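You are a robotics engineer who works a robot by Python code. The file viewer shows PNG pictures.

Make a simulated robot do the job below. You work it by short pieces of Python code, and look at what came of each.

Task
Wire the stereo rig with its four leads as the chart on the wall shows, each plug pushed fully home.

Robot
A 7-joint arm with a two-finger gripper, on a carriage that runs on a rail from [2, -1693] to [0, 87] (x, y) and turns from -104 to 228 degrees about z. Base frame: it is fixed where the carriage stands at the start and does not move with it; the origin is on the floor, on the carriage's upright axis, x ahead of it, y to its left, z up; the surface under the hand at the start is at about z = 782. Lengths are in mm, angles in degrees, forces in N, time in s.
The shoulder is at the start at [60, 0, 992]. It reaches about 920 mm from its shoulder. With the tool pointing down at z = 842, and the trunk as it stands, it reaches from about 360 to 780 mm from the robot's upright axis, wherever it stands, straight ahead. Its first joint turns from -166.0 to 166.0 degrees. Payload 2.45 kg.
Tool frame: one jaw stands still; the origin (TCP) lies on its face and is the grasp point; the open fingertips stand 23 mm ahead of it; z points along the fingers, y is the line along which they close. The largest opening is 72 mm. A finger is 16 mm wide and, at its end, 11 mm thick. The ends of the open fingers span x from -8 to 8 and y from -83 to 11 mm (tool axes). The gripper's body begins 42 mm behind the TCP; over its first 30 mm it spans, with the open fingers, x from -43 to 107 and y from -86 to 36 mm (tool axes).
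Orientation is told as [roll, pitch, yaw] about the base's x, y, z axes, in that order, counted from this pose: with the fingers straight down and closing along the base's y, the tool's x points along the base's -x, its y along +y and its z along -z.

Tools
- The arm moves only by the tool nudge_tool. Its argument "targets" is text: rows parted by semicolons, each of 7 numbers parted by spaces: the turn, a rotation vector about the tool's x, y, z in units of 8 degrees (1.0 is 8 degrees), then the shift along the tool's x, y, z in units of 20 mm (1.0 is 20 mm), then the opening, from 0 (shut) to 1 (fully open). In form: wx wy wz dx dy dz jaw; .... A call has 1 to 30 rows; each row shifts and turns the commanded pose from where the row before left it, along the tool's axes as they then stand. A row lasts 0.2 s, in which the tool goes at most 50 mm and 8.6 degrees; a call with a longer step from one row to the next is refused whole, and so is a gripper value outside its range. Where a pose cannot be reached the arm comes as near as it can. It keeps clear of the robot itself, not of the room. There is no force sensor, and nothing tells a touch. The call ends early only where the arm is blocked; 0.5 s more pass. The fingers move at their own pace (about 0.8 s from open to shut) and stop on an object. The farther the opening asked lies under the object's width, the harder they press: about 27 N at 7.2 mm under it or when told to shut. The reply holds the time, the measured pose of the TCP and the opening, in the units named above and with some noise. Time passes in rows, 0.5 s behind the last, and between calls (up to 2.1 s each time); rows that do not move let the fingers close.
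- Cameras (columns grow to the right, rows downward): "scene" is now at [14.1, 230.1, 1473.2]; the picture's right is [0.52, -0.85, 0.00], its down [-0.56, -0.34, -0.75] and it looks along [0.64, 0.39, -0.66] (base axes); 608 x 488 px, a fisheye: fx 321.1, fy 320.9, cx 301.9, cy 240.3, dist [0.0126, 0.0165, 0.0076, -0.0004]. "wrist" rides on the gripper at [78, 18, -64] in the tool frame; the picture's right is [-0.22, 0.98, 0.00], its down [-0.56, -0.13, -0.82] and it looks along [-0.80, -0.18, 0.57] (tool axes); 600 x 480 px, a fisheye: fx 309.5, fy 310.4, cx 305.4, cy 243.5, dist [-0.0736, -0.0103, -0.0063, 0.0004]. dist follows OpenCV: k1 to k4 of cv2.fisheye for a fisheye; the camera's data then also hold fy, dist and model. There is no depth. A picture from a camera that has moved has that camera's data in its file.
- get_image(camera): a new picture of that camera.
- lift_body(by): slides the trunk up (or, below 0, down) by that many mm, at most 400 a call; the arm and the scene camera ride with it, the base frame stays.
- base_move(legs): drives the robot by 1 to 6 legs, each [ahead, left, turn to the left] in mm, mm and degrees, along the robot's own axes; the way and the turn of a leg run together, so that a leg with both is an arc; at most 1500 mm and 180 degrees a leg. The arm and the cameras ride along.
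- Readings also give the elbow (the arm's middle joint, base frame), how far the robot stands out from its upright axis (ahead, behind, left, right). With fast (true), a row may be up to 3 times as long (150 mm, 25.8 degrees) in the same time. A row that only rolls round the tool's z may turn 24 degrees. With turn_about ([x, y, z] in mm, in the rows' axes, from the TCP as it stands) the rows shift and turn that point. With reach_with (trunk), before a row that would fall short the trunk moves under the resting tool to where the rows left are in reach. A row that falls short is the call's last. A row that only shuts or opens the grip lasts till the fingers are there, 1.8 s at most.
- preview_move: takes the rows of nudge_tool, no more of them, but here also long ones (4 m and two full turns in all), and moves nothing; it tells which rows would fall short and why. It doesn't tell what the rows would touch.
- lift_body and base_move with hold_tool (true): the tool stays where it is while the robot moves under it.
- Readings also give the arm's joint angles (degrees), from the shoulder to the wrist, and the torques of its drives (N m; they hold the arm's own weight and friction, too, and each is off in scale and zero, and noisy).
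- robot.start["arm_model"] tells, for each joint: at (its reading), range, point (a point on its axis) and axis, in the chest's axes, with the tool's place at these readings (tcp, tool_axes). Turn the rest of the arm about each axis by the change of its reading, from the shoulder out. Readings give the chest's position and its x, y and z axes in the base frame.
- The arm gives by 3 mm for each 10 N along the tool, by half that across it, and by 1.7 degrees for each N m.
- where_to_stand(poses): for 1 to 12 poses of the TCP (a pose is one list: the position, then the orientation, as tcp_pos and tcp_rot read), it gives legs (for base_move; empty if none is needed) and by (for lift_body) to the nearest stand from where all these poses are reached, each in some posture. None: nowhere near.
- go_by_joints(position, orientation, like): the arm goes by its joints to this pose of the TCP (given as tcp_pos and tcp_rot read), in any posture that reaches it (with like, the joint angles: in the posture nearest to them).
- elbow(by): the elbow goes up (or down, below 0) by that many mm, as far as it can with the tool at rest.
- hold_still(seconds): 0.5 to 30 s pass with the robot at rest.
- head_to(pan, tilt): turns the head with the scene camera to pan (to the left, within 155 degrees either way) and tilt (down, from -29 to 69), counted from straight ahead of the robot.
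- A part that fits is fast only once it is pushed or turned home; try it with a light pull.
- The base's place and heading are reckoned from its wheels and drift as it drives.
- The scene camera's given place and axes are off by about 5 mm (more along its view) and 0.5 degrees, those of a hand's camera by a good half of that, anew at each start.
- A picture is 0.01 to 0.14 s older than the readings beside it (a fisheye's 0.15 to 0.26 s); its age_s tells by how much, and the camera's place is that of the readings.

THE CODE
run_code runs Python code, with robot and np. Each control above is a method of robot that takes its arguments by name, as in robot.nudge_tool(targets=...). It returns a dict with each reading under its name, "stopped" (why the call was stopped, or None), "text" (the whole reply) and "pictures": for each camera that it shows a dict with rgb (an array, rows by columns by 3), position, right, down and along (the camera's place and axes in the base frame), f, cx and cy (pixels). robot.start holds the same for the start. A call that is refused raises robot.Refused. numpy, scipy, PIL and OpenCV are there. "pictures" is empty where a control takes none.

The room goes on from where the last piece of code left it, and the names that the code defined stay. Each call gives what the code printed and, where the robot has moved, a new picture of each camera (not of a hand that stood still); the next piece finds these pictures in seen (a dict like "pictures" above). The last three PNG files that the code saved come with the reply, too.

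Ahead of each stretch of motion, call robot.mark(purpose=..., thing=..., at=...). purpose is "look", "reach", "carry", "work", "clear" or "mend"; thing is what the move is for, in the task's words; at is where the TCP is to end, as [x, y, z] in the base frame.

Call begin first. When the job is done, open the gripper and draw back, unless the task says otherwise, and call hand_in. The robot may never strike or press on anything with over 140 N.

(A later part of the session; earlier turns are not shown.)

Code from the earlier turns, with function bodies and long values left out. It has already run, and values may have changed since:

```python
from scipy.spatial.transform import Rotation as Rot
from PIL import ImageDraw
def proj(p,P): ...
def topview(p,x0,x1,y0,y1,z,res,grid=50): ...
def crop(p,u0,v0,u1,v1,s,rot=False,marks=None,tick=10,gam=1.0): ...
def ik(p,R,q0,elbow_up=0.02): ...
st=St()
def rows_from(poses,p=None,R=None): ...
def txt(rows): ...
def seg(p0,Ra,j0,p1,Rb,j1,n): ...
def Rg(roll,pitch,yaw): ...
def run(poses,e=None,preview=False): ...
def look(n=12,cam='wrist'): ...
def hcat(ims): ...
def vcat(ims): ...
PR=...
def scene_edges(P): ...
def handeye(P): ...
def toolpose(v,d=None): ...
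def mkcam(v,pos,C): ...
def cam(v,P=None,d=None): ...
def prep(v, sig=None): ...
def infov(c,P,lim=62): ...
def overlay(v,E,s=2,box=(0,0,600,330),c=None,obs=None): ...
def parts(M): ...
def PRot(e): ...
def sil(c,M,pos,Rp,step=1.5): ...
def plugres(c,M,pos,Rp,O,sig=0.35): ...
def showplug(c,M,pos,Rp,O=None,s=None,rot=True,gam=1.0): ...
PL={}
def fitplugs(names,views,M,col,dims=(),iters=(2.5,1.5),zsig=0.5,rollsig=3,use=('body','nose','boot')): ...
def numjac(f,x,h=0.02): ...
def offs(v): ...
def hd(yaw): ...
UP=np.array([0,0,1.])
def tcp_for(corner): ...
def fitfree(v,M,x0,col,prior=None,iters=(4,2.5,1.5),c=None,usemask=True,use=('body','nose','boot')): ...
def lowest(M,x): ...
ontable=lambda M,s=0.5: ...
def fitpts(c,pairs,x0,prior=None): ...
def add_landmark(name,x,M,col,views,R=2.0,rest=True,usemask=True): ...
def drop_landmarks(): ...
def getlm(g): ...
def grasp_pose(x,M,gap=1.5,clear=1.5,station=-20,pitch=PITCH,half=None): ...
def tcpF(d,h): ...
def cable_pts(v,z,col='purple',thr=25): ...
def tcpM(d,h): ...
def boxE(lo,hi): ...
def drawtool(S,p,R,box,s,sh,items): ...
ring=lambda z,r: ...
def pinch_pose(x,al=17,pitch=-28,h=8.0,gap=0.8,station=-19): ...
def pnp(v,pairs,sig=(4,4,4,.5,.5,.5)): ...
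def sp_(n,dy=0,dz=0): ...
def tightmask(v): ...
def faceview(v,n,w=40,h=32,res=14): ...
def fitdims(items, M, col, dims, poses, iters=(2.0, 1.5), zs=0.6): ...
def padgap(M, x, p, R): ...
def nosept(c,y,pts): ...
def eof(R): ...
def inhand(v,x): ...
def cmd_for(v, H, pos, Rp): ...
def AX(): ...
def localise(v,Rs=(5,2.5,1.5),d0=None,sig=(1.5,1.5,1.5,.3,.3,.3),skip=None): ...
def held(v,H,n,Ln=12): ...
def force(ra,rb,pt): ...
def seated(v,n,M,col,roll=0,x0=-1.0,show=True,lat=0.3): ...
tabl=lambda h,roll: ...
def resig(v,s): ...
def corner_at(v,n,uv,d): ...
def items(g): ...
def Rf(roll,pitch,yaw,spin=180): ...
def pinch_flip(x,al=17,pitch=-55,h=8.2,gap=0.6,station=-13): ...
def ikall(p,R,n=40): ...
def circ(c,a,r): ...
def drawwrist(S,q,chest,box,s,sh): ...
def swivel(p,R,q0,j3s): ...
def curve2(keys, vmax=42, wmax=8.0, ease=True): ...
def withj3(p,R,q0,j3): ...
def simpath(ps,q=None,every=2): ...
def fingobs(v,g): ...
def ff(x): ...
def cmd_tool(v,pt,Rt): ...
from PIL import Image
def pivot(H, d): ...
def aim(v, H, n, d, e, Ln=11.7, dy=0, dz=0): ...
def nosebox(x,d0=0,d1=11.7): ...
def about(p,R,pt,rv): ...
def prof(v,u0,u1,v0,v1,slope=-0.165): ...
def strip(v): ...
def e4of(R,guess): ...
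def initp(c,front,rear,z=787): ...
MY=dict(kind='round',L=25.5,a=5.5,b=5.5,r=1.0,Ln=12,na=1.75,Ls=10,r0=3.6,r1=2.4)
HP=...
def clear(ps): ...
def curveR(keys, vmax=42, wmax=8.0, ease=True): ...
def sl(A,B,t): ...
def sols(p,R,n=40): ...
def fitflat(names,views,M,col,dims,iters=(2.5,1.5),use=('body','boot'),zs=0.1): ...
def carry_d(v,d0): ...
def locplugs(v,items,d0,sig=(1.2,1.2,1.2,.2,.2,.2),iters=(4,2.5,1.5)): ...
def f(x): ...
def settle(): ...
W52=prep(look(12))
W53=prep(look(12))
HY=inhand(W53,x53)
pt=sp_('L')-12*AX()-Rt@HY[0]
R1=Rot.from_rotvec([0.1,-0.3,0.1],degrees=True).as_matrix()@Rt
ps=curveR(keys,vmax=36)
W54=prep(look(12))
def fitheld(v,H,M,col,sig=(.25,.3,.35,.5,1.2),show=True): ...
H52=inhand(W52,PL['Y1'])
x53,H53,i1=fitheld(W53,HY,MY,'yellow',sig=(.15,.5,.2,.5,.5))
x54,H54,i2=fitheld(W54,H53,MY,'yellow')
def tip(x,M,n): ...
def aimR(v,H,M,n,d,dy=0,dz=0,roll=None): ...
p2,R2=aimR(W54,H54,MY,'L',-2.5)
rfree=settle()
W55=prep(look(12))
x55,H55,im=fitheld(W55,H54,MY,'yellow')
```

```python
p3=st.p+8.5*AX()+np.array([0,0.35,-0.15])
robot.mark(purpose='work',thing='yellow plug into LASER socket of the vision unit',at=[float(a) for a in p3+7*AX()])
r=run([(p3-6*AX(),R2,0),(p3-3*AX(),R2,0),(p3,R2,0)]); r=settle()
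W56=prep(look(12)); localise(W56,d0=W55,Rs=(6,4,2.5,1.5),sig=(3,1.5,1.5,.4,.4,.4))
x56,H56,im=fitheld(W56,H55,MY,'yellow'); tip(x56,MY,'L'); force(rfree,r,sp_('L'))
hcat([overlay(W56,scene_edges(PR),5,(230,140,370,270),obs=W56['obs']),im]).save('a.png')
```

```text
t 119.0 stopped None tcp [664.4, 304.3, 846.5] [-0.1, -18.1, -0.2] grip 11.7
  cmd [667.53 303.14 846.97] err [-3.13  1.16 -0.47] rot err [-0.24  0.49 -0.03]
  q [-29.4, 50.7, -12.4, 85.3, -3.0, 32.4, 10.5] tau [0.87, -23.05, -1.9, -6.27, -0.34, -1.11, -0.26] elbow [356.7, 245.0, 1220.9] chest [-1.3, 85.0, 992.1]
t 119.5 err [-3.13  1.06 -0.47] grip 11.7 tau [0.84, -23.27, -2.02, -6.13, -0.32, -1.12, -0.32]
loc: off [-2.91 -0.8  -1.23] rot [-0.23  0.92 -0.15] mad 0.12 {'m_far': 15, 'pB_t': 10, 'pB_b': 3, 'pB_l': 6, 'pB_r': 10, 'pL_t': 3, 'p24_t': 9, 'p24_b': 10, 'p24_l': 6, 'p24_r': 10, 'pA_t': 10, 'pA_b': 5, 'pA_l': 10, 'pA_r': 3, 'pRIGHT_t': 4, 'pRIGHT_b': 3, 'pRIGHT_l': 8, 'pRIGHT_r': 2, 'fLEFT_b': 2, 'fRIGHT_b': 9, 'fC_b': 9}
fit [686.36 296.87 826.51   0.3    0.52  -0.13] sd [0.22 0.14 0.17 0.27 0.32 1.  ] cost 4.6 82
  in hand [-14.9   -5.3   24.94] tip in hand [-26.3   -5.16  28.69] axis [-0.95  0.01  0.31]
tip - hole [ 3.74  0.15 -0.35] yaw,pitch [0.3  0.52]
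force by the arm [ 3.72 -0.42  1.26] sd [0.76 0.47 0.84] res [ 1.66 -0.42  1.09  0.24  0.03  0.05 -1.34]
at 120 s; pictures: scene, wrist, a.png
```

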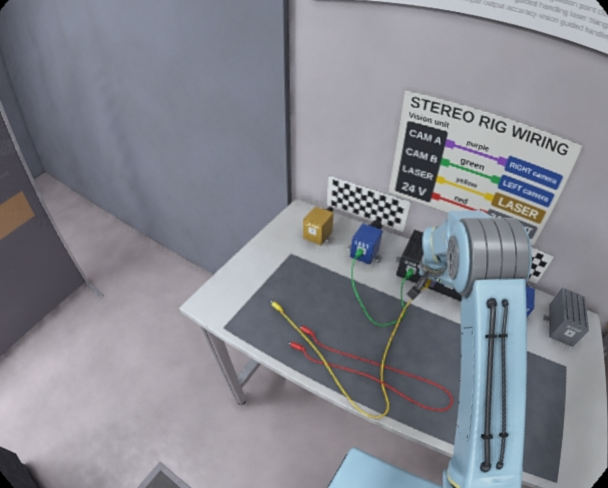

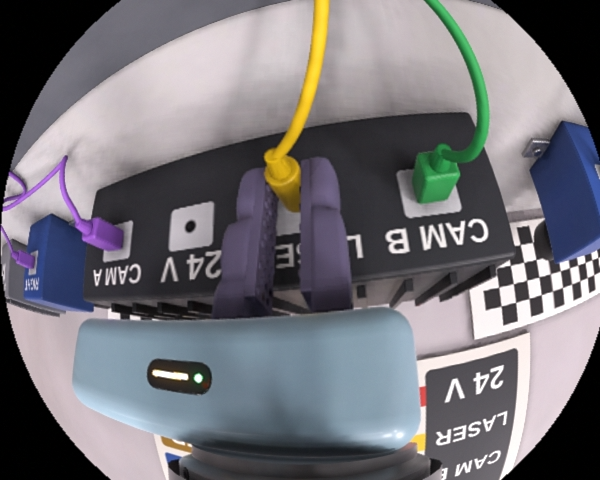

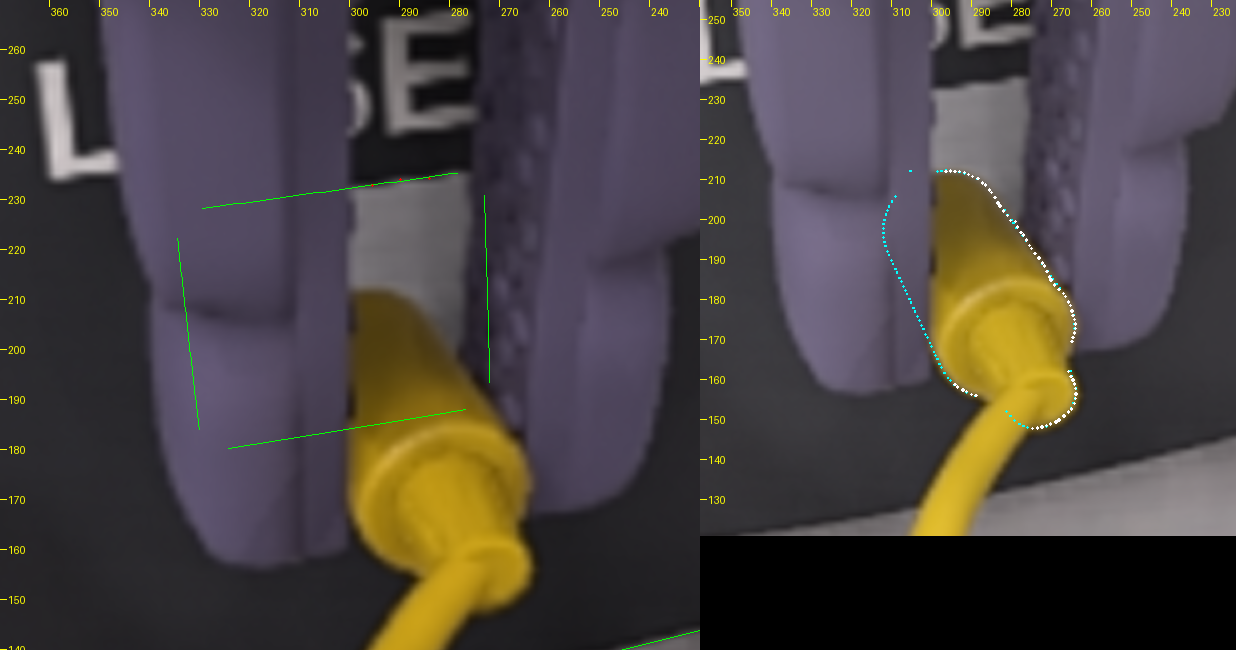

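```python
def pushrows(p,R,H,M,dist,pit=-0.9,dz=0.4,ts=(.25,.5,.75,1)):
    out=[]
    for t in ts:
        pp=p+dist*t*AX()+dz*t*UP; tp=pp+R@(H[0]+H[1][:,0]*M['Ln']*.3); out.append(about(pp,R,tp,np.array([0,pit*t,0]))+(0,))
    return out
ps=pushrows(p3,R2,H56,MY,12.2); r=run(ps); r=settle()
W57=prep(look(12)); localise(W57,d0=W56,Rs=(8,6,4,2.5,1.5),sig=(3,1.5,1.5,.6,.6,.6))
x57,H57,im=fitheld(W57,H56,MY,'yellow',sig=(.8,.3,.35,.5,1.2)); tip(x57,MY,'L'); force(rfree,r,sp_('L'))
hcat([overlay(W57,scene_edges(PR),5,(230,140,370,270),obs=W57['obs']),im]).save('a.png')
```

```text
t 120.6 stopped None tcp [673.7, 303.9, 846.0] [0.0, -18.6, -0.4] grip 11.7
  cmd [679.44 303.16 846.96] err [-5.74  0.74 -0.96] rot err [-0.15  0.89 -0.2 ]
  q [-28.8, 51.6, -12.3, 83.3, -3.0, 33.0, 10.2] tau [1.25, -23.79, -2.65, -8.38, -0.62, -2.3, -0.3] elbow [360.1, 240.3, 1213.7] chest [-1.7, 85.0, 992.1]
t 121.1 err [-5.74  0.74 -0.96] grip 11.7 tau [1.48, -24.25, -2.77, -7.99, -0.53, -2.28, -0.33]
loc: off [-5.47 -0.81 -1.54] rot [-0.04  1.42 -0.29] mad 0.1 {'m_far': 12, 'pB_t': 10, 'pB_b': 4, 'pB_l': 6, 'pB_r': 10, 'pL_t': 3, 'p24_t': 10, 'p24_b': 10, 'p24_l': 10, 'p24_r': 10, 'pA_t': 10, 'pA_b': 5, 'pA_l': 10, 'pA_r': 3, 'pRIGHT_t': 3, 'pRIGHT_b': 2, 'pRIGHT_l': 7, 'pRIGHT_r': 3, 'fRIGHT_b': 10, 'fC_b': 9}
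fit [695.82 296.72 826.37  -0.16  -0.01   0.06] sd [0.4  0.17 0.23 0.29 0.38 1.  ] cost 5.2 83
  in hand [-14.91  -5.48  24.89] tip in hand [-26.32  -5.41  28.61] axis [-0.95  0.01  0.31]
tip - hole [13.2  -0.1  -0.38] yaw,pitch [-0.16 -0.01]
force by the arm [9.94 0.22 0.96] sd [0.75 0.48 0.83] res [ 1.1  -0.86  1.36  1.28 -0.46 -0.95 -0.54]
at 121 s; pictures: scene, wrist, a.png
```

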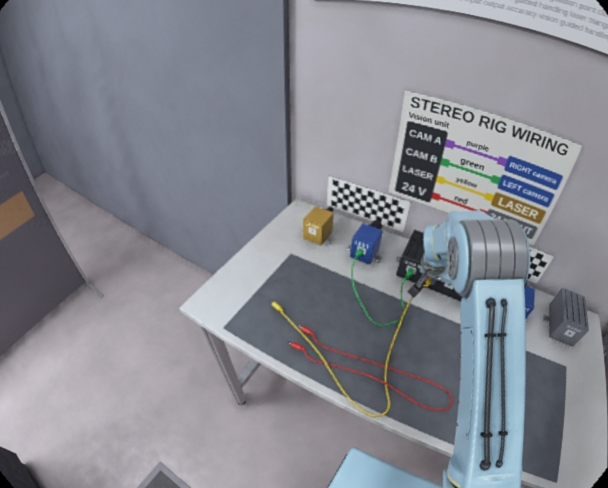

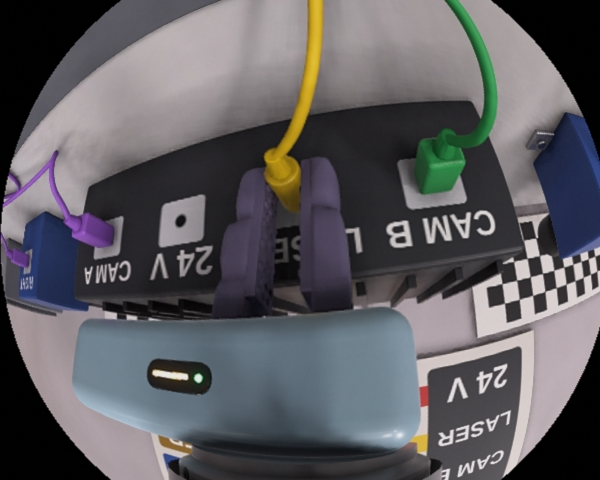

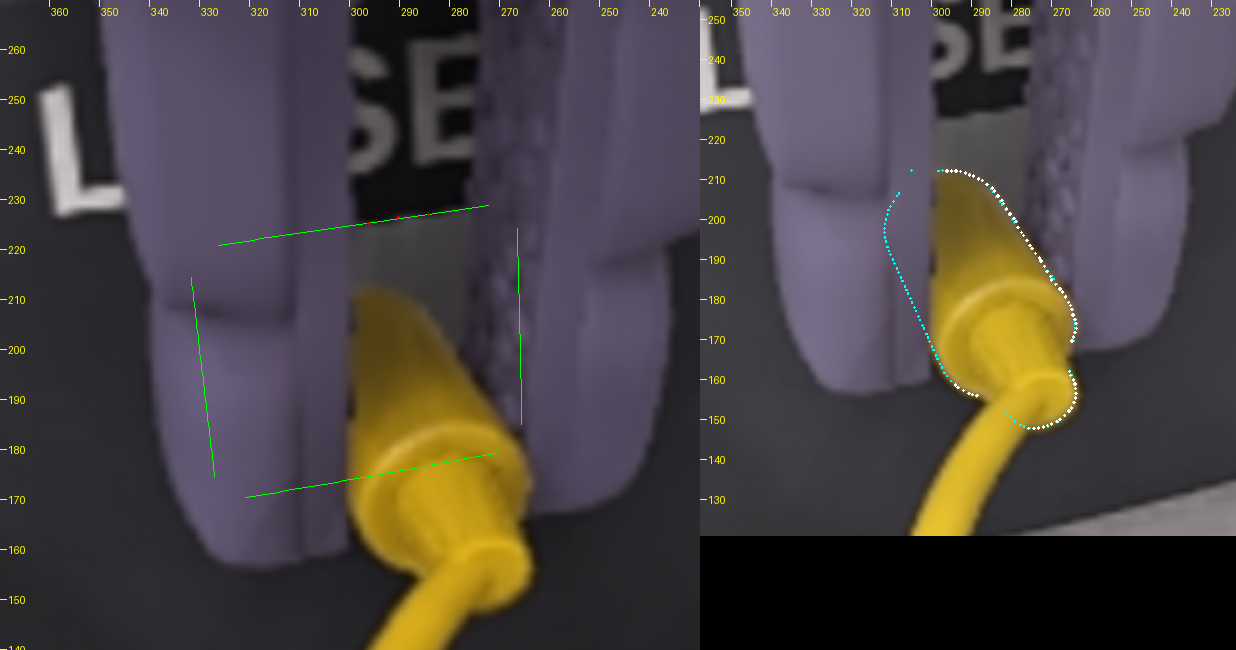

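```python
pB,RB=st.p.copy(),st.R.copy()
r=run(pushrows(pB,RB,H57,MY,2.6,pit=-0.4,dz=0.1,ts=(1,))); r=settle()
W58=prep(look(12)); localise(W58,d0=W57,Rs=(8,6,4,2.5,1.5),sig=(3,1.5,1.5,.6,.6,.6))
x58,H58,im=fitheld(W58,H57,MY,'yellow',sig=(.8,.3,.35,.5,1.2)); tip(x58,MY,'L'); force(rfree,r,sp_('L'))
hcat([crop(W57,250,140,330,250,6,rot=True,gam=.7),crop(W58,250,140,330,250,6,rot=True,gam=.7)]).save('a.png')
```

```text
t 121.6 stopped None tcp [673.8, 303.9, 846.0] [0.1, -18.6, -0.5] grip 11.7
  cmd [681.91 303.16 846.88] err [-8.11  0.74 -0.88] rot err [-0.05  1.29 -0.26]
  q [-28.7, 51.7, -12.3, 83.2, -3.0, 33.0, 10.2] tau [3.94, -25.07, -3.56, -9.64, -0.64, -3.27, -0.31] elbow [365.0, 243.0, 1213.1] chest [-1.6, 83.7, 990.4]
t 122.1 err [-8.11  0.74 -0.88] grip 11.7 tau [3.71, -24.96, -3.63, -9.75, -0.74, -3.34, -0.3]
loc: off [-7.93 -0.82 -1.46] rot [ 0.05  1.76 -0.37] mad 0.09 {'m_far': 12, 'pB_t': 10, 'pB_b': 3, 'pB_l': 6, 'pB_r': 10, 'pL_t': 3, 'p24_t': 10, 'p24_b': 10, 'p24_l': 10, 'p24_r': 10, 'pA_t': 10, 'pA_b': 5, 'pA_l': 10, 'pA_r': 3, 'pRIGHT_t': 3, 'pRIGHT_b': 4, 'pRIGHT_l': 8, 'pRIGHT_r': 3, 'fRIGHT_b': 9, 'fC_b': 9}
fit [695.89 296.63 826.38  -0.43  -0.16   0.15] sd [0.41 0.17 0.23 0.28 0.38 1.  ] cost 4.7 81
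  in hand [-14.96  -5.56  24.91] tip in hand [-26.37  -5.53  28.61] axis [-0.95  0.    0.31]
tip - hole [13.27 -0.24 -0.34] yaw,pitch [-0.43 -0.16]
force by the arm [16.29 -0.12  0.3 ] sd [0.75 0.48 0.83] res [ 2.42 -1.36  2.74  1.81 -0.43 -1.53  0.47]
at 122 s; pictures: scene, wrist, a.png
```

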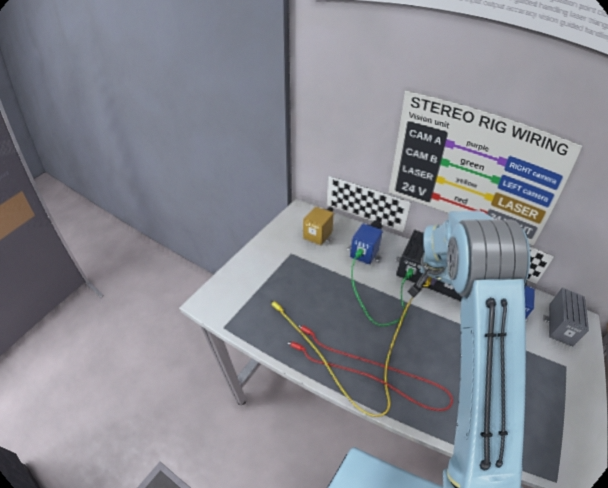

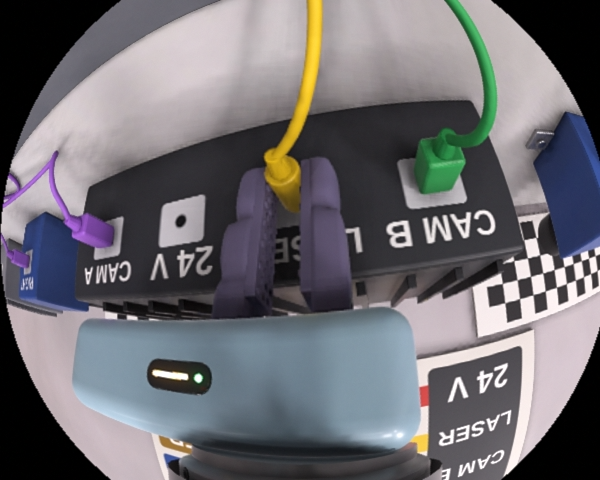

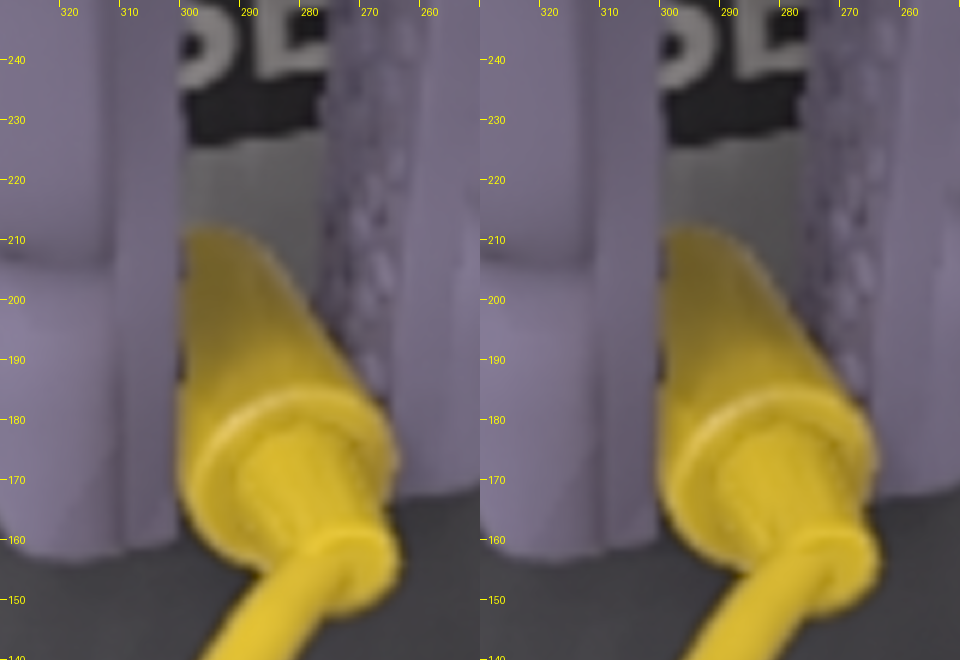

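```python
pN=np.array([675.3,303.15,846.8])
robot.mark(purpose='work',thing='light pull on yellow plug in the vision unit',at=[float(a) for a in pN-3*AX()])
r=run([(pN,R2,0),(pN-3.0*AX(),R2,0)]); r=settle()
W59=prep(look(12)); localise(W59,d0=W55,Rs=(8,6,4,2.5,1.5),sig=(3,1.5,1.5,.6,.6,.6))
x59,H59,im=fitheld(W59,H58,MY,'yellow',sig=(.8,.3,.35,.5,1.2)); tip(x59,MY,'L'); force(rfree,r,sp_('L'))
S=look(10,'scene'); topview(S,250,720,50,750,783,1.6).save('s.png')
```

```text
t 122.7 stopped None tcp [673.6, 303.6, 845.8] [0.3, -18.9, 0.0] grip 11.7
  cmd [672.3  303.15 846.8 ] err [ 1.3   0.45 -1.  ] rot err [ 0.13 -0.31  0.3 ]
  q [-28.7, 51.3, -12.1, 83.9, -3.0, 32.2, 10.1] tau [-0.21, -21.68, -1.01, -2.89, -0.02, 0.99, -0.05] elbow [361.5, 237.2, 1214.2] chest [0.7, 85.0, 990.4]
t 123.2 err [ 1.2   0.45 -1.  ] grip 11.7 tau [-1.02, -21.47, -0.79, -2.45, -0.08, 0.91, -0.06]
loc: off [ 1.47 -1.11 -1.49] rot [0.03 0.25 0.17] mad 0.1 {'m_far': 11, 'pB_t': 10, 'pB_b': 4, 'pB_l': 6, 'pB_r': 10, 'pL_t': 3, 'pL_b': 1, 'p24_t': 10, 'p24_b': 10, 'p24_l': 10, 'p24_r': 10, 'pA_t': 10, 'pA_b': 5, 'pA_l': 10, 'pA_r': 3, 'pRIGHT_t': 3, 'pRIGHT_b': 3, 'pRIGHT_l': 9, 'pRIGHT_r': 3, 'fRIGHT_b': 10, 'fC_b': 9}
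fit [695.91 296.52 826.32   0.09  -0.38   0.13] sd [0.41 0.17 0.23 0.29 0.39 1.  ] cost 6.2 81
  in hand [-15.04  -5.56  24.98] tip in hand [-26.46  -5.54  28.68] axis [-0.95  0.    0.31]
tip - hole [13.29 -0.24 -0.36] yaw,pitch [ 0.09 -0.38]
force by the arm [-7.84 -2.06  1.98] sd [0.75 0.48 0.83] res [ 0.79  0.53  0.69 -1.28  0.11  0.72  2.26]
at 123 s; pictures: scene, wrist, s.png
```

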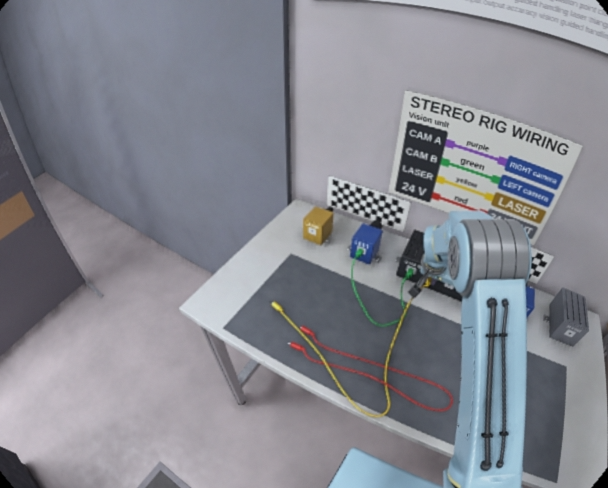

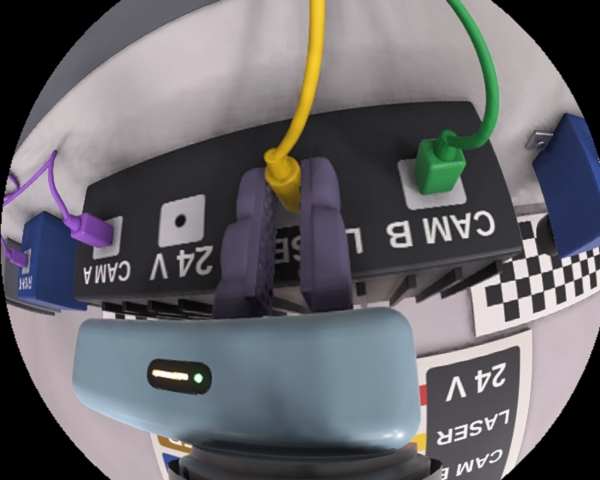

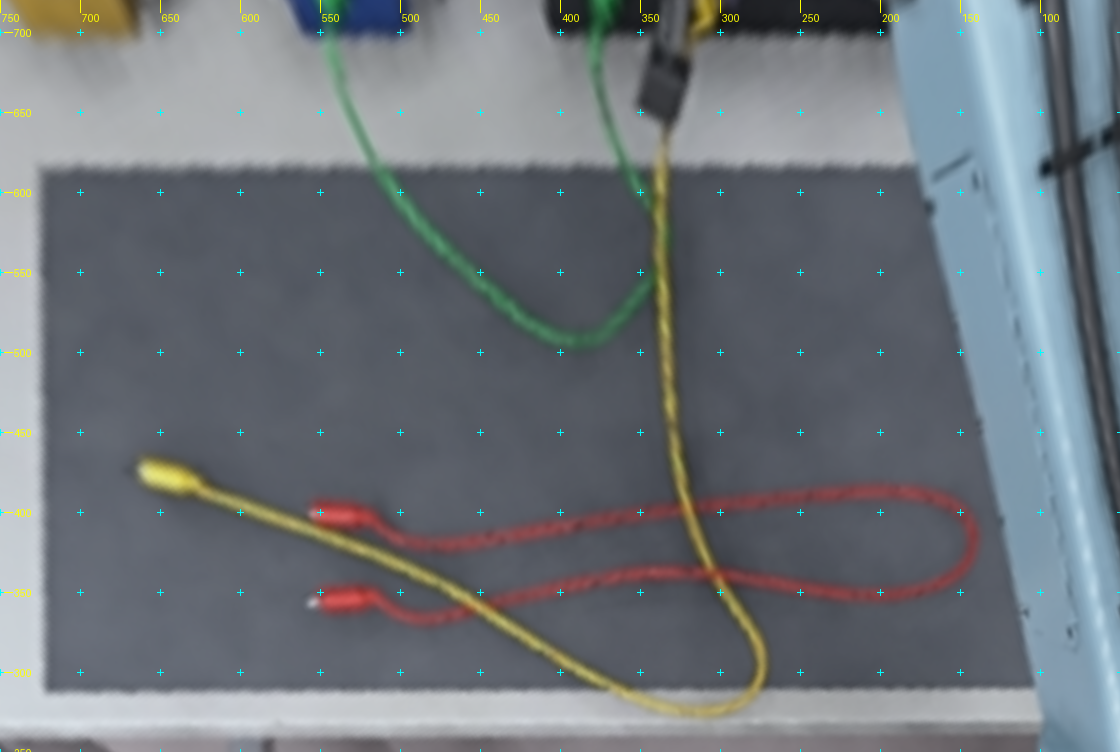

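```python
def release(pN,R,j=.28):
    a=pN+R[:,1]*1.8; return [(pN+1.0*AX(),R,0),(pN+0.3*AX(),R,j),(a,R,j),(a-R[:,2]*14,R,j)]
rel=release(pN,R2); pw=rel[-1][0]
pgt,eY=grasp_pose(PL['Y2'],MY,gap=0.9,clear=1.2,station=-21.5,pitch=-25); RY=Rg(*eY); FY,LY=hd(eY[2])
pgY=pgt+np.array([1.0,2.0,0.8]); RYc=Rot.from_rotvec([0,-0.3,0.25],degrees=True).as_matrix()@RY
preY=pgY+24*UP+4*FY+1*LY
ps2=curveR([(pw,R2,.28),(pw+[-28,6,26],sl(R2,RYc,.05),.29),(np.array([530,480,892.]),sl(R2,RYc,.55),.3),(preY+[14,-25,28],sl(R2,RYc,.95),.31),(preY,RYc,.31)])
print(len(ps2)); clear(ps2); simpath(ps2,every=4)
robot.mark(purpose='clear',thing='yellow plug in the vision unit',at=[float(a) for a in pw])
r=run(rel+ps2[:1])
W60=prep(look(8))
robot.mark(purpose='reach',thing='second yellow plug',at=[float(a) for a in pgY])
r=run(ps2[1:],e=eY); settle()
W61=prep(look(12)); localise(W61,Rs=(8,5,2.5,1.5))
x61,O=fitfree(W61,MY,PL['Y2'],'yellow',lambda y:np.r_[(y[2]-787.2)/.15,y[4]/.3,y[5]],iters=(6,4,2,1.5),use=('body','boot')); print(x61-PL['Y2'])
hcat([crop(W60,220,90,380,260,4,rot=True,gam=.8),showplug(cam(W61),MY,x61[:3],PRot(x61[3:]),O,gam=.8)]).save('a.png')
```

```text
12
min z [853. 863. 865. 866. 867. 867. 866. 862. 854. 842. 821. 807.]
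max x below 875 [672. 642. 622. 606. 590. 571. 548. 521. 494. 468. 448. 472.]
0 [656. 307. 877.] [-30.  47. -12.  87.  -4.  34.   9.] 0.0 elbow [ 343.  236. 1242.] a6z -0.51
4 [559. 431. 892.] [-35.  41.   0.  96.  -7.  24.  -2.] 0.0 elbow [ 302.  251. 1274.] a6z -0.44
8 [458. 561. 878.] [-40.  44.  13.  95. -13.  22. -14.] 0.0 elbow [ 292.  288. 1258.] a6z -0.36
11 [408. 632. 831.] [-45.  52.  17.  89. -16.  20. -19.] 0.0 elbow [ 295.  333. 1213.] a6z -0.34
t 124.9 stopped None tcp [653.4, 307.7, 876.4] [0.0, -18.7, 1.4] grip 20.5
  cmd [655.71 307.21 877.16] err [-2.31  0.49 -0.76] rot err [-0.24  0.03 -0.23]
  q [-30.0, 46.7, -12.3, 87.6, -4.0, 33.5, 9.3] tau [-0.48, -20.91, -0.56, -5.26, -0.18, -0.29, -0.3] elbow [343.9, 237.9, 1239.4] chest [0.4, 84.8, 990.4]
t 127.5 stopped None tcp [406.3, 632.9, 829.8] [-0.5, -24.9, 77.1] grip 21.5
  cmd [407.51 632.18 830.9 ] err [-1.21  0.72 -1.1 ] rot err [-0.2  -0.12  0.03]
  q [-45.1, 51.8, 16.5, 89.3, -16.3, 19.6, -19.0] tau [-1.57, -21.41, 2.07, -4.32, 0.08, -0.64, -0.2] elbow [293.5, 331.2, 1213.9] chest [0.2, 84.6, 990.4]
t 128.0 err [-1.21  0.62 -1.  ] grip 21.5 tau [-1.03, -22.02, 1.94, -4.68, -0.05, -0.47, -0.23]
loc: off [ 0.04 -1.47 -0.7 ] rot [ 0.2  -0.07 -0.1 ] mad 0.1 {'m_near': 26, 'm_far': 28, 'm_l': 22, 'pLAS_t': 8, 'pLAS_b': 8, 'pLAS_l': 9, 'pLAS_r': 9, 'fLAS_b': 10}
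fit [420.51 648.05 787.17  76.67  -0.11   0.  ] sd [0.12 0.24 0.13 0.21 0.25 1.  ] cost 6.8 123
[ 1.2   0.38 -0.01  0.06 -0.11  0.  ]
at 128 s; pictures: scene, wrist, a.png
```

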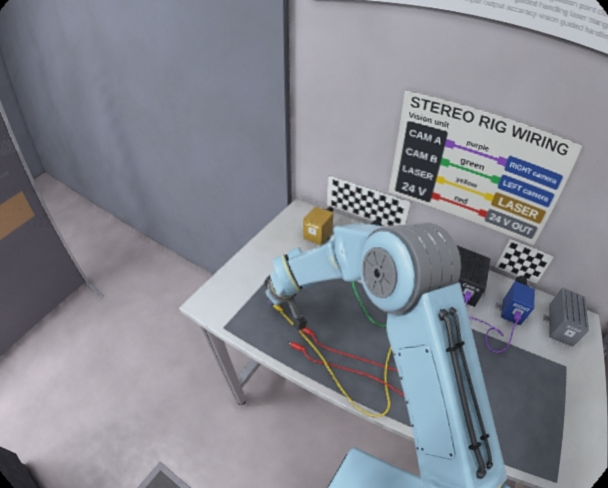

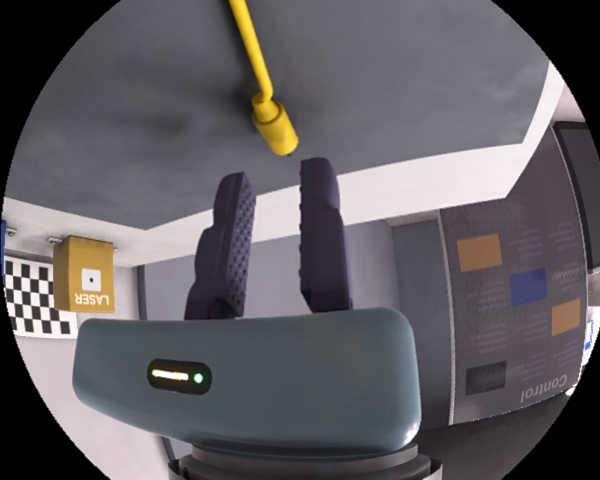

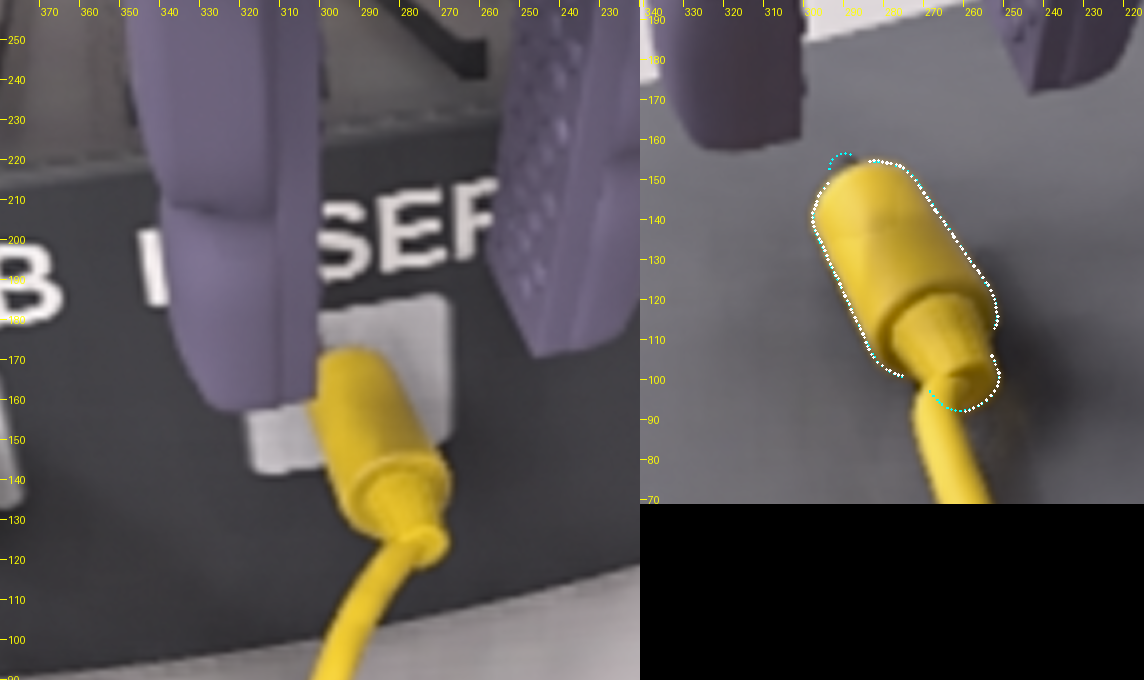

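```python
PL['Y2']=x61.copy(); PL['Y2'][4:]=0
pgt,eY=grasp_pose(PL['Y2'],MY,gap=1.0,clear=1.1,station=-21.5,pitch=-25); pgY,RYc=cmd_tool(W61,pgt,Rg(*eY)); print(pgY-st.p)
r=run([(pgY+12*UP+1.5*FY+0.8*LY,RYc,.31),(pgY+3*UP+0.3*LY,RYc,.31),(pgY,RYc,.31)],e=eof(RYc)); settle()
W62=prep(look(12)); tightmask(W62)
im=locplugs(W62,[('Y2',MY,'yellow')],W61,sig=(.6,.6,.6,.15,.15,.15))
p_,R_=toolpose(W62); print('gap',padgap(MY,PL['Y2'],p_,R_),inhand(W62,PL['Y2'])[0],'corner',(p_+R_@[8,0,23])[2]-PR['zm'],'station',(p_+R_@[8,0,23]-PL['Y2'][:3])@FY)
if (p_+R_@[8,0,23])[2]-PR['zm']<2.2 and abs(padgap(MY,PL['Y2'],p_,R_))<2:
    r=run([(st.p,st.R,0.0)]); settle()
    W63=prep(look(12)); tightmask(W63); W63['d']=carry_d(W63,W62)
    H62=inhand(W62,PL['Y2']); H62=(np.array([H62[0][0],-5.5,H62[0][2]]),H62[1])
    x63,H63,i2=fitheld(W63,H62,MY,'yellow',sig=(.15,.6,.25,.5,.6)); im=hcat([im,i2])
im.save('a.png')
```

```text
[  0.11  -4.35 -24.18]
t 128.8 stopped None tcp [407.1, 627.3, 807.5] [0.0, -24.7, 76.8] grip 21.5
  cmd [407.62 627.84 806.71] err [-0.52 -0.54  0.79] rot err [-0.09  0.    0.03]
  q [-44.8, 54.0, 16.3, 89.8, -16.0, 17.1, -18.5] tau [-1.26, -21.92, 1.85, -4.3, -0.09, -0.56, -0.23] elbow [299.7, 340.8, 1201.5] chest [0.2, 84.7, 990.4]
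t 129.3 err [-0.52 -0.24  0.79] grip 21.5 tau [-1.27, -21.69, 1.71, -4.79, -0.06, -0.59, -0.2]
locplugs off [ 0.6  -1.76 -0.9 ] rot [ 0.16 -0.06 -0.11] sd [0.21 0.34 0.2  0.14 0.15 0.14] cost 4.2 76
gap -0.3864617984935723 [-14.08  -6.89  27.13] corner 0.916547308592726 station -21.769132073623542
t 130.1 stopped None tcp [407.2, 627.6, 807.5] [0.0, -24.7, 76.8] grip 11.6
  cmd [407.62 627.84 806.71] err [-0.42 -0.24  0.79] rot err [-0.09  0.    0.03]
  q [-44.8, 54.0, 16.2, 89.8, -16.0, 17.1, -18.5] tau [-0.87, -21.98, 1.74, -4.48, 0.01, -0.48, -0.27] elbow [299.7, 340.8, 1201.5] chest [0.2, 84.8, 990.4]
t 130.6 err [-0.42 -0.24  0.79] grip 11.6 tau [-0.89, -22.1, 1.97, -4.51, -0.04, -0.57, -0.26]
fit [419.08 648.41 787.16  76.93   0.34   0.  ] sd [0.16 0.14 0.14 0.32 0.3  1.  ] cost 6.3 71
  in hand [-14.1   -5.42  27.15] tip in hand [-24.95  -5.36  32.28] axis [-0.9   0.01  0.43]
at 131 s; pictures: scene, wrist, a.png
```

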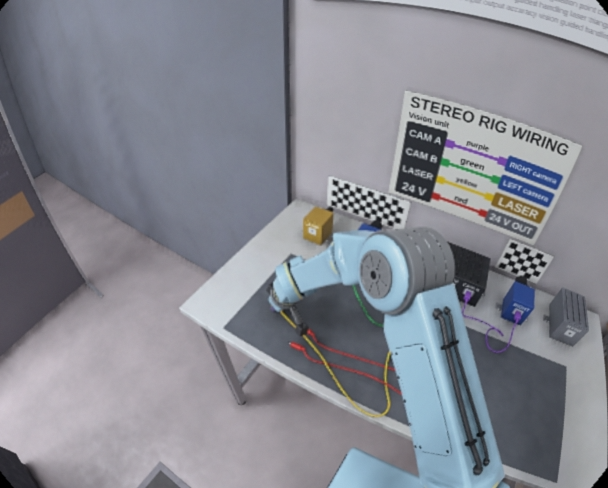

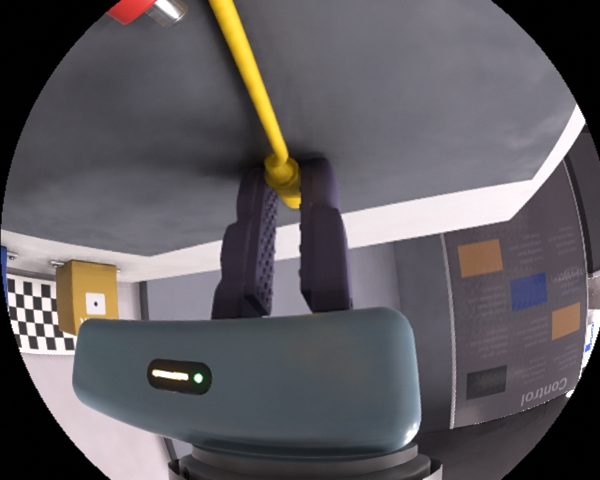

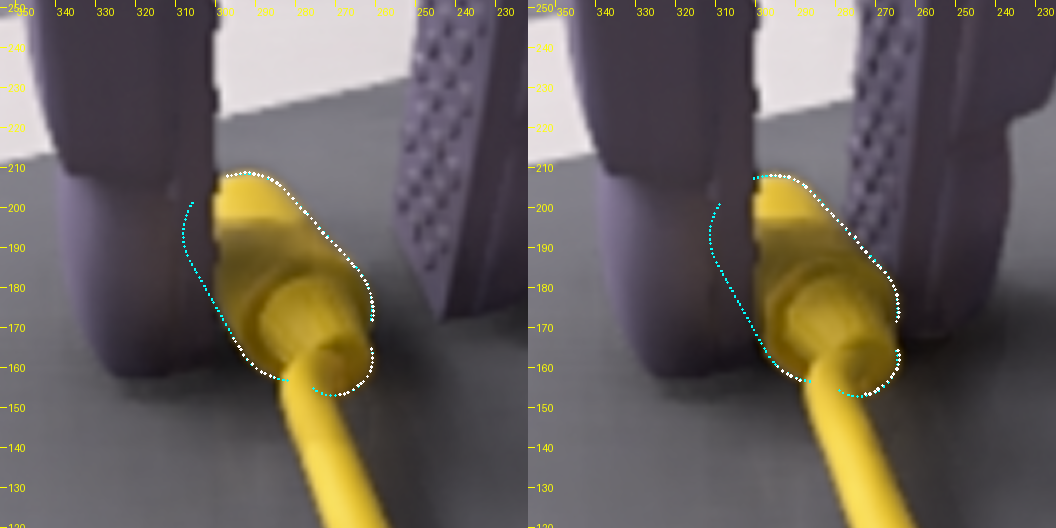

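```python
qn=np.array(st.last['joint angles'])
for roll in (45,50,55):
    Rt=Rot.from_rotvec([roll,0,0],degrees=True).as_matrix()@PRot([PR['psi'],0,0])@H63[1].T; pt=sp_('LAS')+1*AX()-Rt@H63[0]
    q_,er=ik(pt+10*AX()+[1,2,1],Rt,np.array([-38,75,10,45,20,20,20.])); X=pt+HP@Rt.T
    print(roll,pt.round(1),q_.round(0),round(er,2),'minz',X[:,2].min().round(0),'front pts',X[X[:,0]>686].round(0).tolist())
roll=50; Rt=Rot.from_rotvec([roll,0,0],degrees=True).as_matrix()@PRot([PR['psi'],0,0])@H63[1].T; pt=sp_('LAS')+1*AX()-Rt@H63[0]
t_,C_=handeye(PR)
ims=[]
for dp in ([-45,0,0],[-55,-22,22],[-55,-30,0],[-50,-12,30]):
    cc=mkcam(W63,pt+dp+Rt@t_,Rt@C_); im=Image.fromarray(W63['rgb'].astype(np.uint8)); d=ImageDraw.Draw(im)
    for k,(A,B) in scene_edges(PR).items():
        X=A+np.linspace(0,1,40)[:,None]*(B-A); X=X[infov(cc,X)]
        if len(X)>1: d.line([tuple(x) for x in proj(cc,X)],fill=(0,255,0))
    ims.append(im.rotate(180))
vcat([hcat(ims[:2]),hcat(ims[2:])]).save('a.png')
print(PR)
```

```text
45 [670.7 676.2 843.4] [-41.  79.   3.  30.  17.  28.  26.] 0.01 minz 804.0 front pts [[692.0, 619.0, 865.0], [692.0, 643.0, 890.0], [688.0, 666.0, 808.0], [688.0, 696.0, 839.0]]
50 [670.7 674.8 842.5] [-37.  78.  12.  36.  21.  20.  20.] 0.0 minz 802.0 front pts [[692.0, 616.0, 860.0], [692.0, 638.0, 886.0], [688.0, 667.0, 807.0], [688.0, 695.0, 840.0]]
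55 [670.7 673.4 841.5] [-33.  78.  24.  40.  22.  13.  14.] 0.01 minz 797.0 front pts [[692.0, 613.0, 853.0], [692.0, 633.0, 882.0], [688.0, 669.0, 805.0], [688.0, 694.0, 841.0]]
{'psi': np.float64(0.08848678912181258), 'zt': np.float64(780.1972021047512), 'zm': np.float64(780.6728564002925), 'mx0': np.float64(286.81632511654703), 'mx1': np.float64(614.861830431807), 'my0': np.float64(-182.258621968412), 'my1': np.float64(716.0441039415299), 'xf': np.float64(694.6783332251798), 'ztop': 861.0, 'zs': np.float64(826.7541221094652), 'pw': np.float64(14.133937567223665), 'ph': np.float64(12.105895225692278), 'yLAS': np.float64(685.4440786808907), 'yLEFT': np.float64(515.9315995843768), 'yB': np.float64(356.5134846087346), 'yL': np.float64(296.7796650469188), 'y24': np.float64(236.8016182760049), 'yA': np.float64(177.04149999937155), 'yRIGHT': np.float64(17.722986862060733), 'yOUT': np.float64(-161.25568937548675), 'dLAS': np.float64(0.0004107784589728662), 'dLEFT': np.float64(0.2327782439287318), 'dRIGHT': np.float64(0.011256707622848264), 'dOUT': np.float64(-0.25196393441231996), 'zLAS': np.float64(-0.3663879566711886), 'zLEFT': np.float64(-0.21104090967657976), 'zRIGHT': np.float64(0.056793994644225694), 'zOUT': np.float64(0.11630977917350317), 'wLAS': 33.0, 'wLEFT': 33.0, 'wRIGHT': 33.0, 'wOUT': 38.0, 'wC': 128.0, 'hx': np.float64(2.075957783280342), 'hy': np.float64(0.49439953953027355), 'hz': np.float64(-3.8985680585647997), 'ha': np.float64(-0.33328099022031427), 'hb': np.float64(0.08447650445342193), 'hc': np.float64(-0.2320397442821842), 'P1_0': np.float64(424.6113596343126), 'P1_1': np.float64(-46.27815020000776), 'P1_2': np.float64(789.0100012633957), 'P1_3': np.float64(-143.46797553500173), 'P1_4': np.float64(-0.46744383401943174), 'P1_5': np.float64(91.79050295505519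)}
at 131 s; pictures: a.png
```

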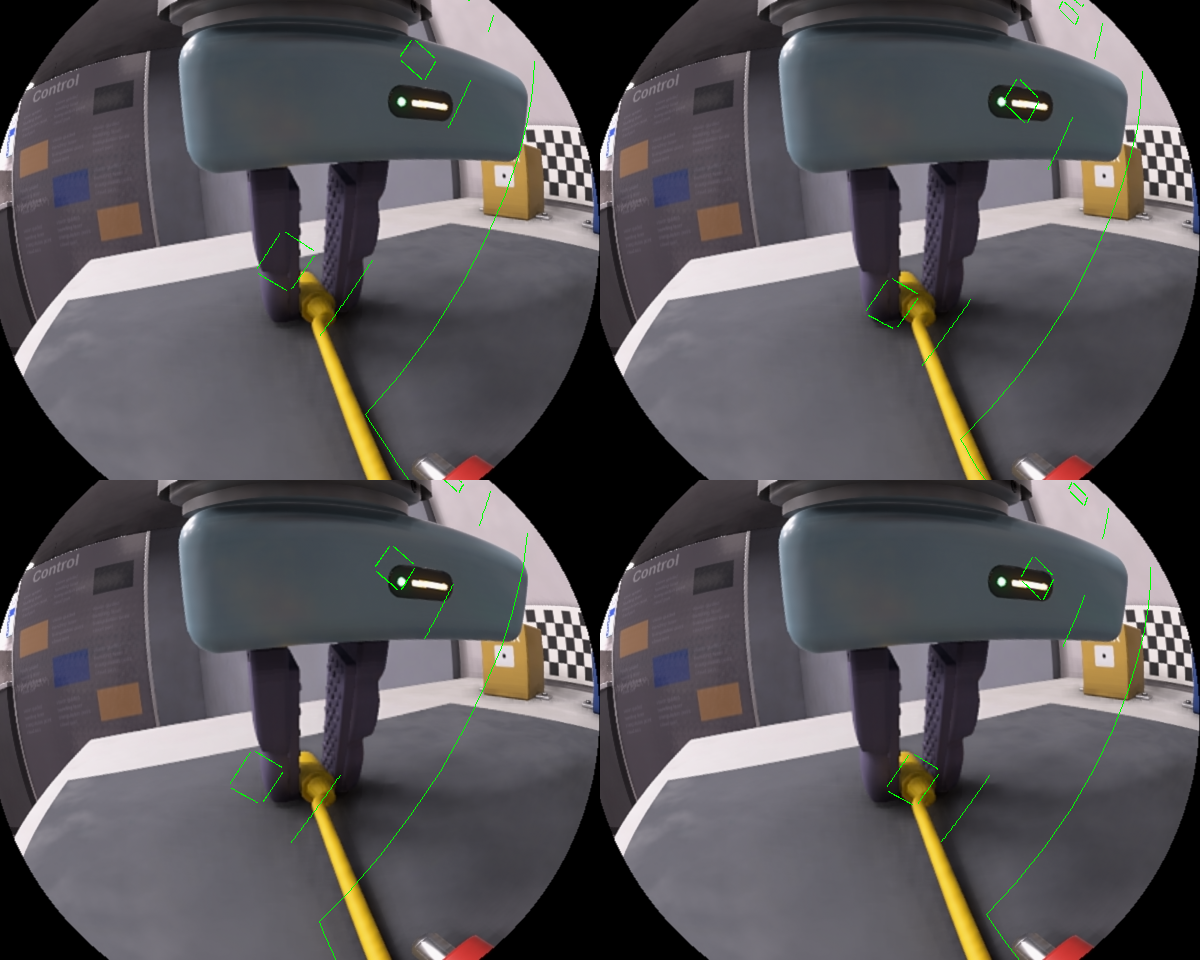

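```python
roll=49; Rt=Rot.from_rotvec([roll,0,0],degrees=True).as_matrix()@PRot([PR['psi'],0,0])@H63[1].T; pt=sp_('LAS')+1*AX()-Rt@H63[0]
p1=pt+np.array([-58,-36,6]); R1=Rt
keys=[(st.p,st.R,0),(st.p+np.array([12,-3,30]),sl(st.R,R1,.08),0),(np.array([520,628,862.]),sl(st.R,R1,.6),0),(p1,R1,0)]
ps=curveR(keys,vmax=36); print(len(ps)); clear(ps); simpath(ps+[(pt+10*AX(),Rt,0)],every=2); print(robot.preview_move(targets=txt(rows_from(ps+[(pt-20*AX(),Rt,0),(pt+10*AX()+[1,2,1],Rt,0)])))['text'])
```

```text
13
min z [799. 814. 819. 823. 825. 827. 826. 825. 823. 820. 816. 811. 809.]
max x below 875 [486. 484. 493. 501. 509. 521. 557. 568. 578. 588. 604. 627. 634.]
0 [413. 626. 824.] [-43.  53.  18.  90. -15.  17. -18.] 0.0 elbow [ 303.  328. 1210.] a6z -0.31
2 [441. 625. 848.] [-38.  52.  21.  89.  -8.  14. -12.] 0.0 elbow [ 320.  305. 1215.] a6z -0.2
4 [473. 626. 858.] [-34.  53.  23.  88.  -1.  10.  -6.] 0.0 elbow [ 336.  291. 1208.] a6z -0.09
6 [507. 627. 862.] [-31.  55.  25.  85.   5.   6.   0.] 0.0 elbow [ 353.  280. 1196.] a6z 0.01
8 [545. 630. 861.] [-29.  58.  27.  81.  12.   1.   7.] 0.0 elbow [ 370.  273. 1176.] a6z 0.11
10 [583. 635. 856.] [-28.  62.  28.  76.  19.  -2.  14.] 0.0 elbow [ 381.  276. 1153.] a6z 0.19
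12 [613. 639. 849.] [-29.  65.  26.  70.  24.  -4.  19.] 0.0 elbow [ 386.  284. 1132.] a6z 0.24
13 [681. 675. 843.] [-37.  78.  13.  36.  17.  20.  23.] 0.02 elbow [ 377.  335. 1043.] a6z 0.21
every row is in reach
at 131 s; pictures: scene, wrist
```

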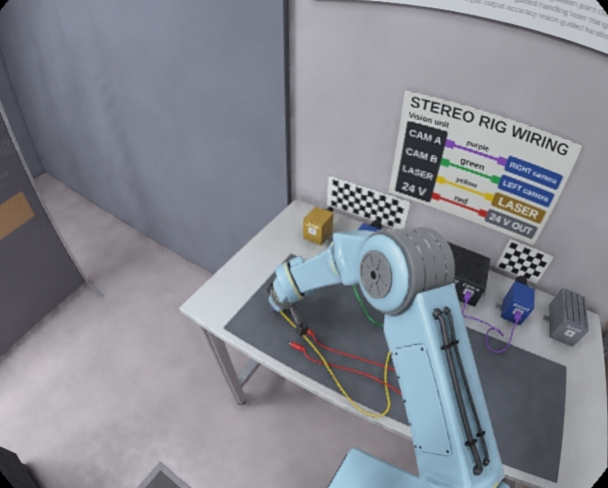

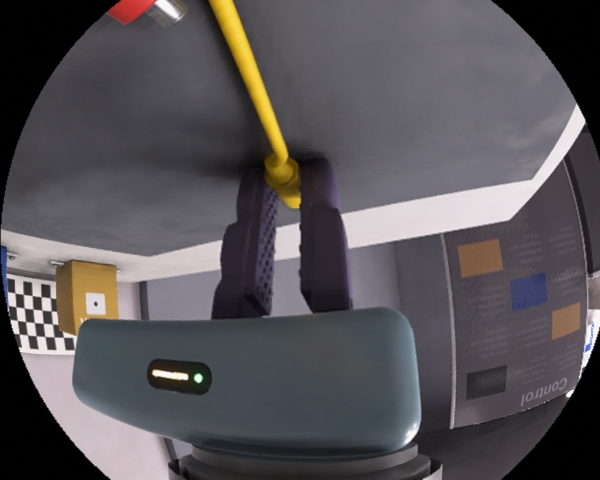

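```python
Rr=lambda a: Rot.from_rotvec([a,0,0],degrees=True).as_matrix()@PRot([PR['psi'],0,0])@H63[1].T
R1=Rr(33); p1=pt+np.array([-56,-30,4])
keys=[(st.p,st.R,0),(st.p+np.array([12,-2,30]),sl(st.R,R1,.08),0),(np.array([520,636,862.]),sl(st.R,R1,.55),0),(p1,R1,0)]
ps=curveR(keys,vmax=36); print(len(ps)); clear(ps); ps3=seg(p1,R1,0,pt-16*AX(),Rt,0,4); simpath(ps+ps3+[(pt+10*AX(),Rt,0)],every=1)
cc=mkcam(W63,p1+R1@t_,R1@C_); print(proj(cc,[sp_('LAS',a,b) for a in (-14,14) for b in (-12,12)]).round())
```

```text
12
min z [800. 816. 823. 827. 829. 830. 829. 826. 823. 818. 812. 809.]
max x below 875 [486. 485. 496. 507. 520. 540. 558. 584. 594. 609. 625. 632.]
0 [413. 627. 825.] [-44.  52.  17.  90. -15.  18. -17.] 0.0 elbow [ 300.  330. 1210.] a6z -0.32
1 [429. 626. 842.] [-43.  51.  16.  89. -12.  18. -14.] 0.0 elbow [ 301.  322. 1218.] a6z -0.29
2 [447. 627. 850.] [-42.  51.  16.  87.  -9.  17. -10.] 0.0 elbow [ 305.  320. 1217.] a6z -0.26
3 [466. 630. 856.] [-42.  52.  15.  85.  -6.  17.  -6.] 0.0 elbow [ 308.  319. 1214.] a6z -0.24
4 [487. 632. 860.] [-42.  53.  13.  83.  -3.  16.  -2.] 0.0 elbow [ 312.  320. 1209.] a6z -0.21
5 [508. 635. 862.] [-42.  54.  12.  80.   0.  16.   2.] 0.0 elbow [ 316.  322. 1202.] a6z -0.19
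6 [529. 637. 862.] [-42.  55.  10.  77.   4.  16.   7.] 0.0 elbow [ 319.  326. 1193.] a6z -0.16
7 [549. 639. 861.] [-42.  57.   8.  74.   7.  16.  11.] 0.0 elbow [ 322.  330. 1184.] a6z -0.15
8 [568. 641. 859.] [-43.  58.   5.  70.  10.  16.  17.] 0.0 elbow [ 323.  337. 1173.] a6z -0.13
9 [587. 643. 855.] [-45.  60.   2.  67.  12.  16.  22.] 0.0 elbow [ 324.  345. 1159.] a6z -0.13
10 [606. 644. 850.] [-46.  63.  -2.  62.  15.  18.  28.] 0.0 elbow [ 324.  355. 1143.] a6z -0.13
11 [615. 645. 847.] [-47.  64.  -4.  60.  16.  19.  31.] 0.0 elbow [ 324.  359. 1135.] a6z -0.14
12 [625. 653. 846.] [-44.  66.   0.  58.  18.  16.  30.] 0.0 elbow [ 338.  351. 1124.] a6z -0.05
13 [635. 660. 845.] [-41.  68.   5.  55.  18.  14.  28.] 0.0 elbow [ 351.  343. 1111.] a6z 0.03
14 [645. 668. 844.] [-39.  70.  11.  52.  19.  13.  25.] 0.0 elbow [ 364.  335. 1095.] a6z 0.12
15 [655. 675. 843.] [-36.  73.  16.  48.  19.  11.  23.] 0.0 elbow [ 375.  328. 1077.] a6z 0.21
16 [681. 675. 843.] [-37.  78.  13.  36.  17.  20.  23.] 0.01 elbow [ 377.  335. 1043.] a6z 0.21
[[329. 185.]
 [354. 213.]
 [362. 158.]
 [388. 184.]]
at 131 s; pictures: none, as the robot has not moved
```

```python
Rt=Rr(46.5); pt=sp_('LAS')+1*AX()-Rt@H63[0]
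robot.mark(purpose='carry',thing='yellow plug to LASER box',at=[float(a) for a in pt])
r=run(ps,e=eof(R1)); settle()
W64=prep(look(12)); localise(W64,Rs=(8,5,2.5,1.5))
overlay(W64,scene_edges(PR),obs=W64['obs']).save('a.png')
x64,H64,im=fitheld(W64,H63,MY,'yellow'); hcat([faceview(W64,'LAS',90,110,7),im]).save('b.png')
```

```text
t 133.5 stopped None tcp [612.8, 646.3, 846.5] [35.6, -20.8, -14.6] grip 11.6
  cmd [614.69 645.08 846.68] err [-1.89  1.22 -0.18] rot err [-0.03  0.12 -0.04]
  q [-46.7, 63.9, -4.2, 60.6, 16.6, 18.4, 30.9] tau [0.27, -26.05, -0.28, -5.68, 0.02, -0.76, -0.29] elbow [323.4, 360.5, 1135.1] chest [0.5, 85.3, 990.7]
t 134.0 err [-1.89  0.92 -1.58] grip 11.6 tau [-1.12, -25.5, -0.26, -5.67, 0.03, -0.67, -0.27]
loc: off [-1.38 -2.14 -1.2 ] rot [-0.06  0.29 -0.05] mad 0.29 {'m_far': 27, 'm_l': 10, 'pLAS_t': 10, 'pLAS_b': 8, 'pLAS_l': 10, 'pLAS_r': 6, 'pB_t': 3, 'pB_r': 2, 'pL_t': 3, 'pL_b': 3, 'pL_l': 1, 'fLAS_b': 8, 'fLEFT_b': 9, 'fC_b': 2}
fit [637.59 648.52 826.84   0.39   0.24  32.94] sd [0.23 0.09 0.21 0.25 0.37 1.  ] cost 6.5 70
  in hand [-14.11  -5.29  27.23] tip in hand [-24.94  -5.16  32.4 ] axis [-0.9   0.01  0.43]
at 134 s; pictures: scene, wrist, a.png, b.png
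```

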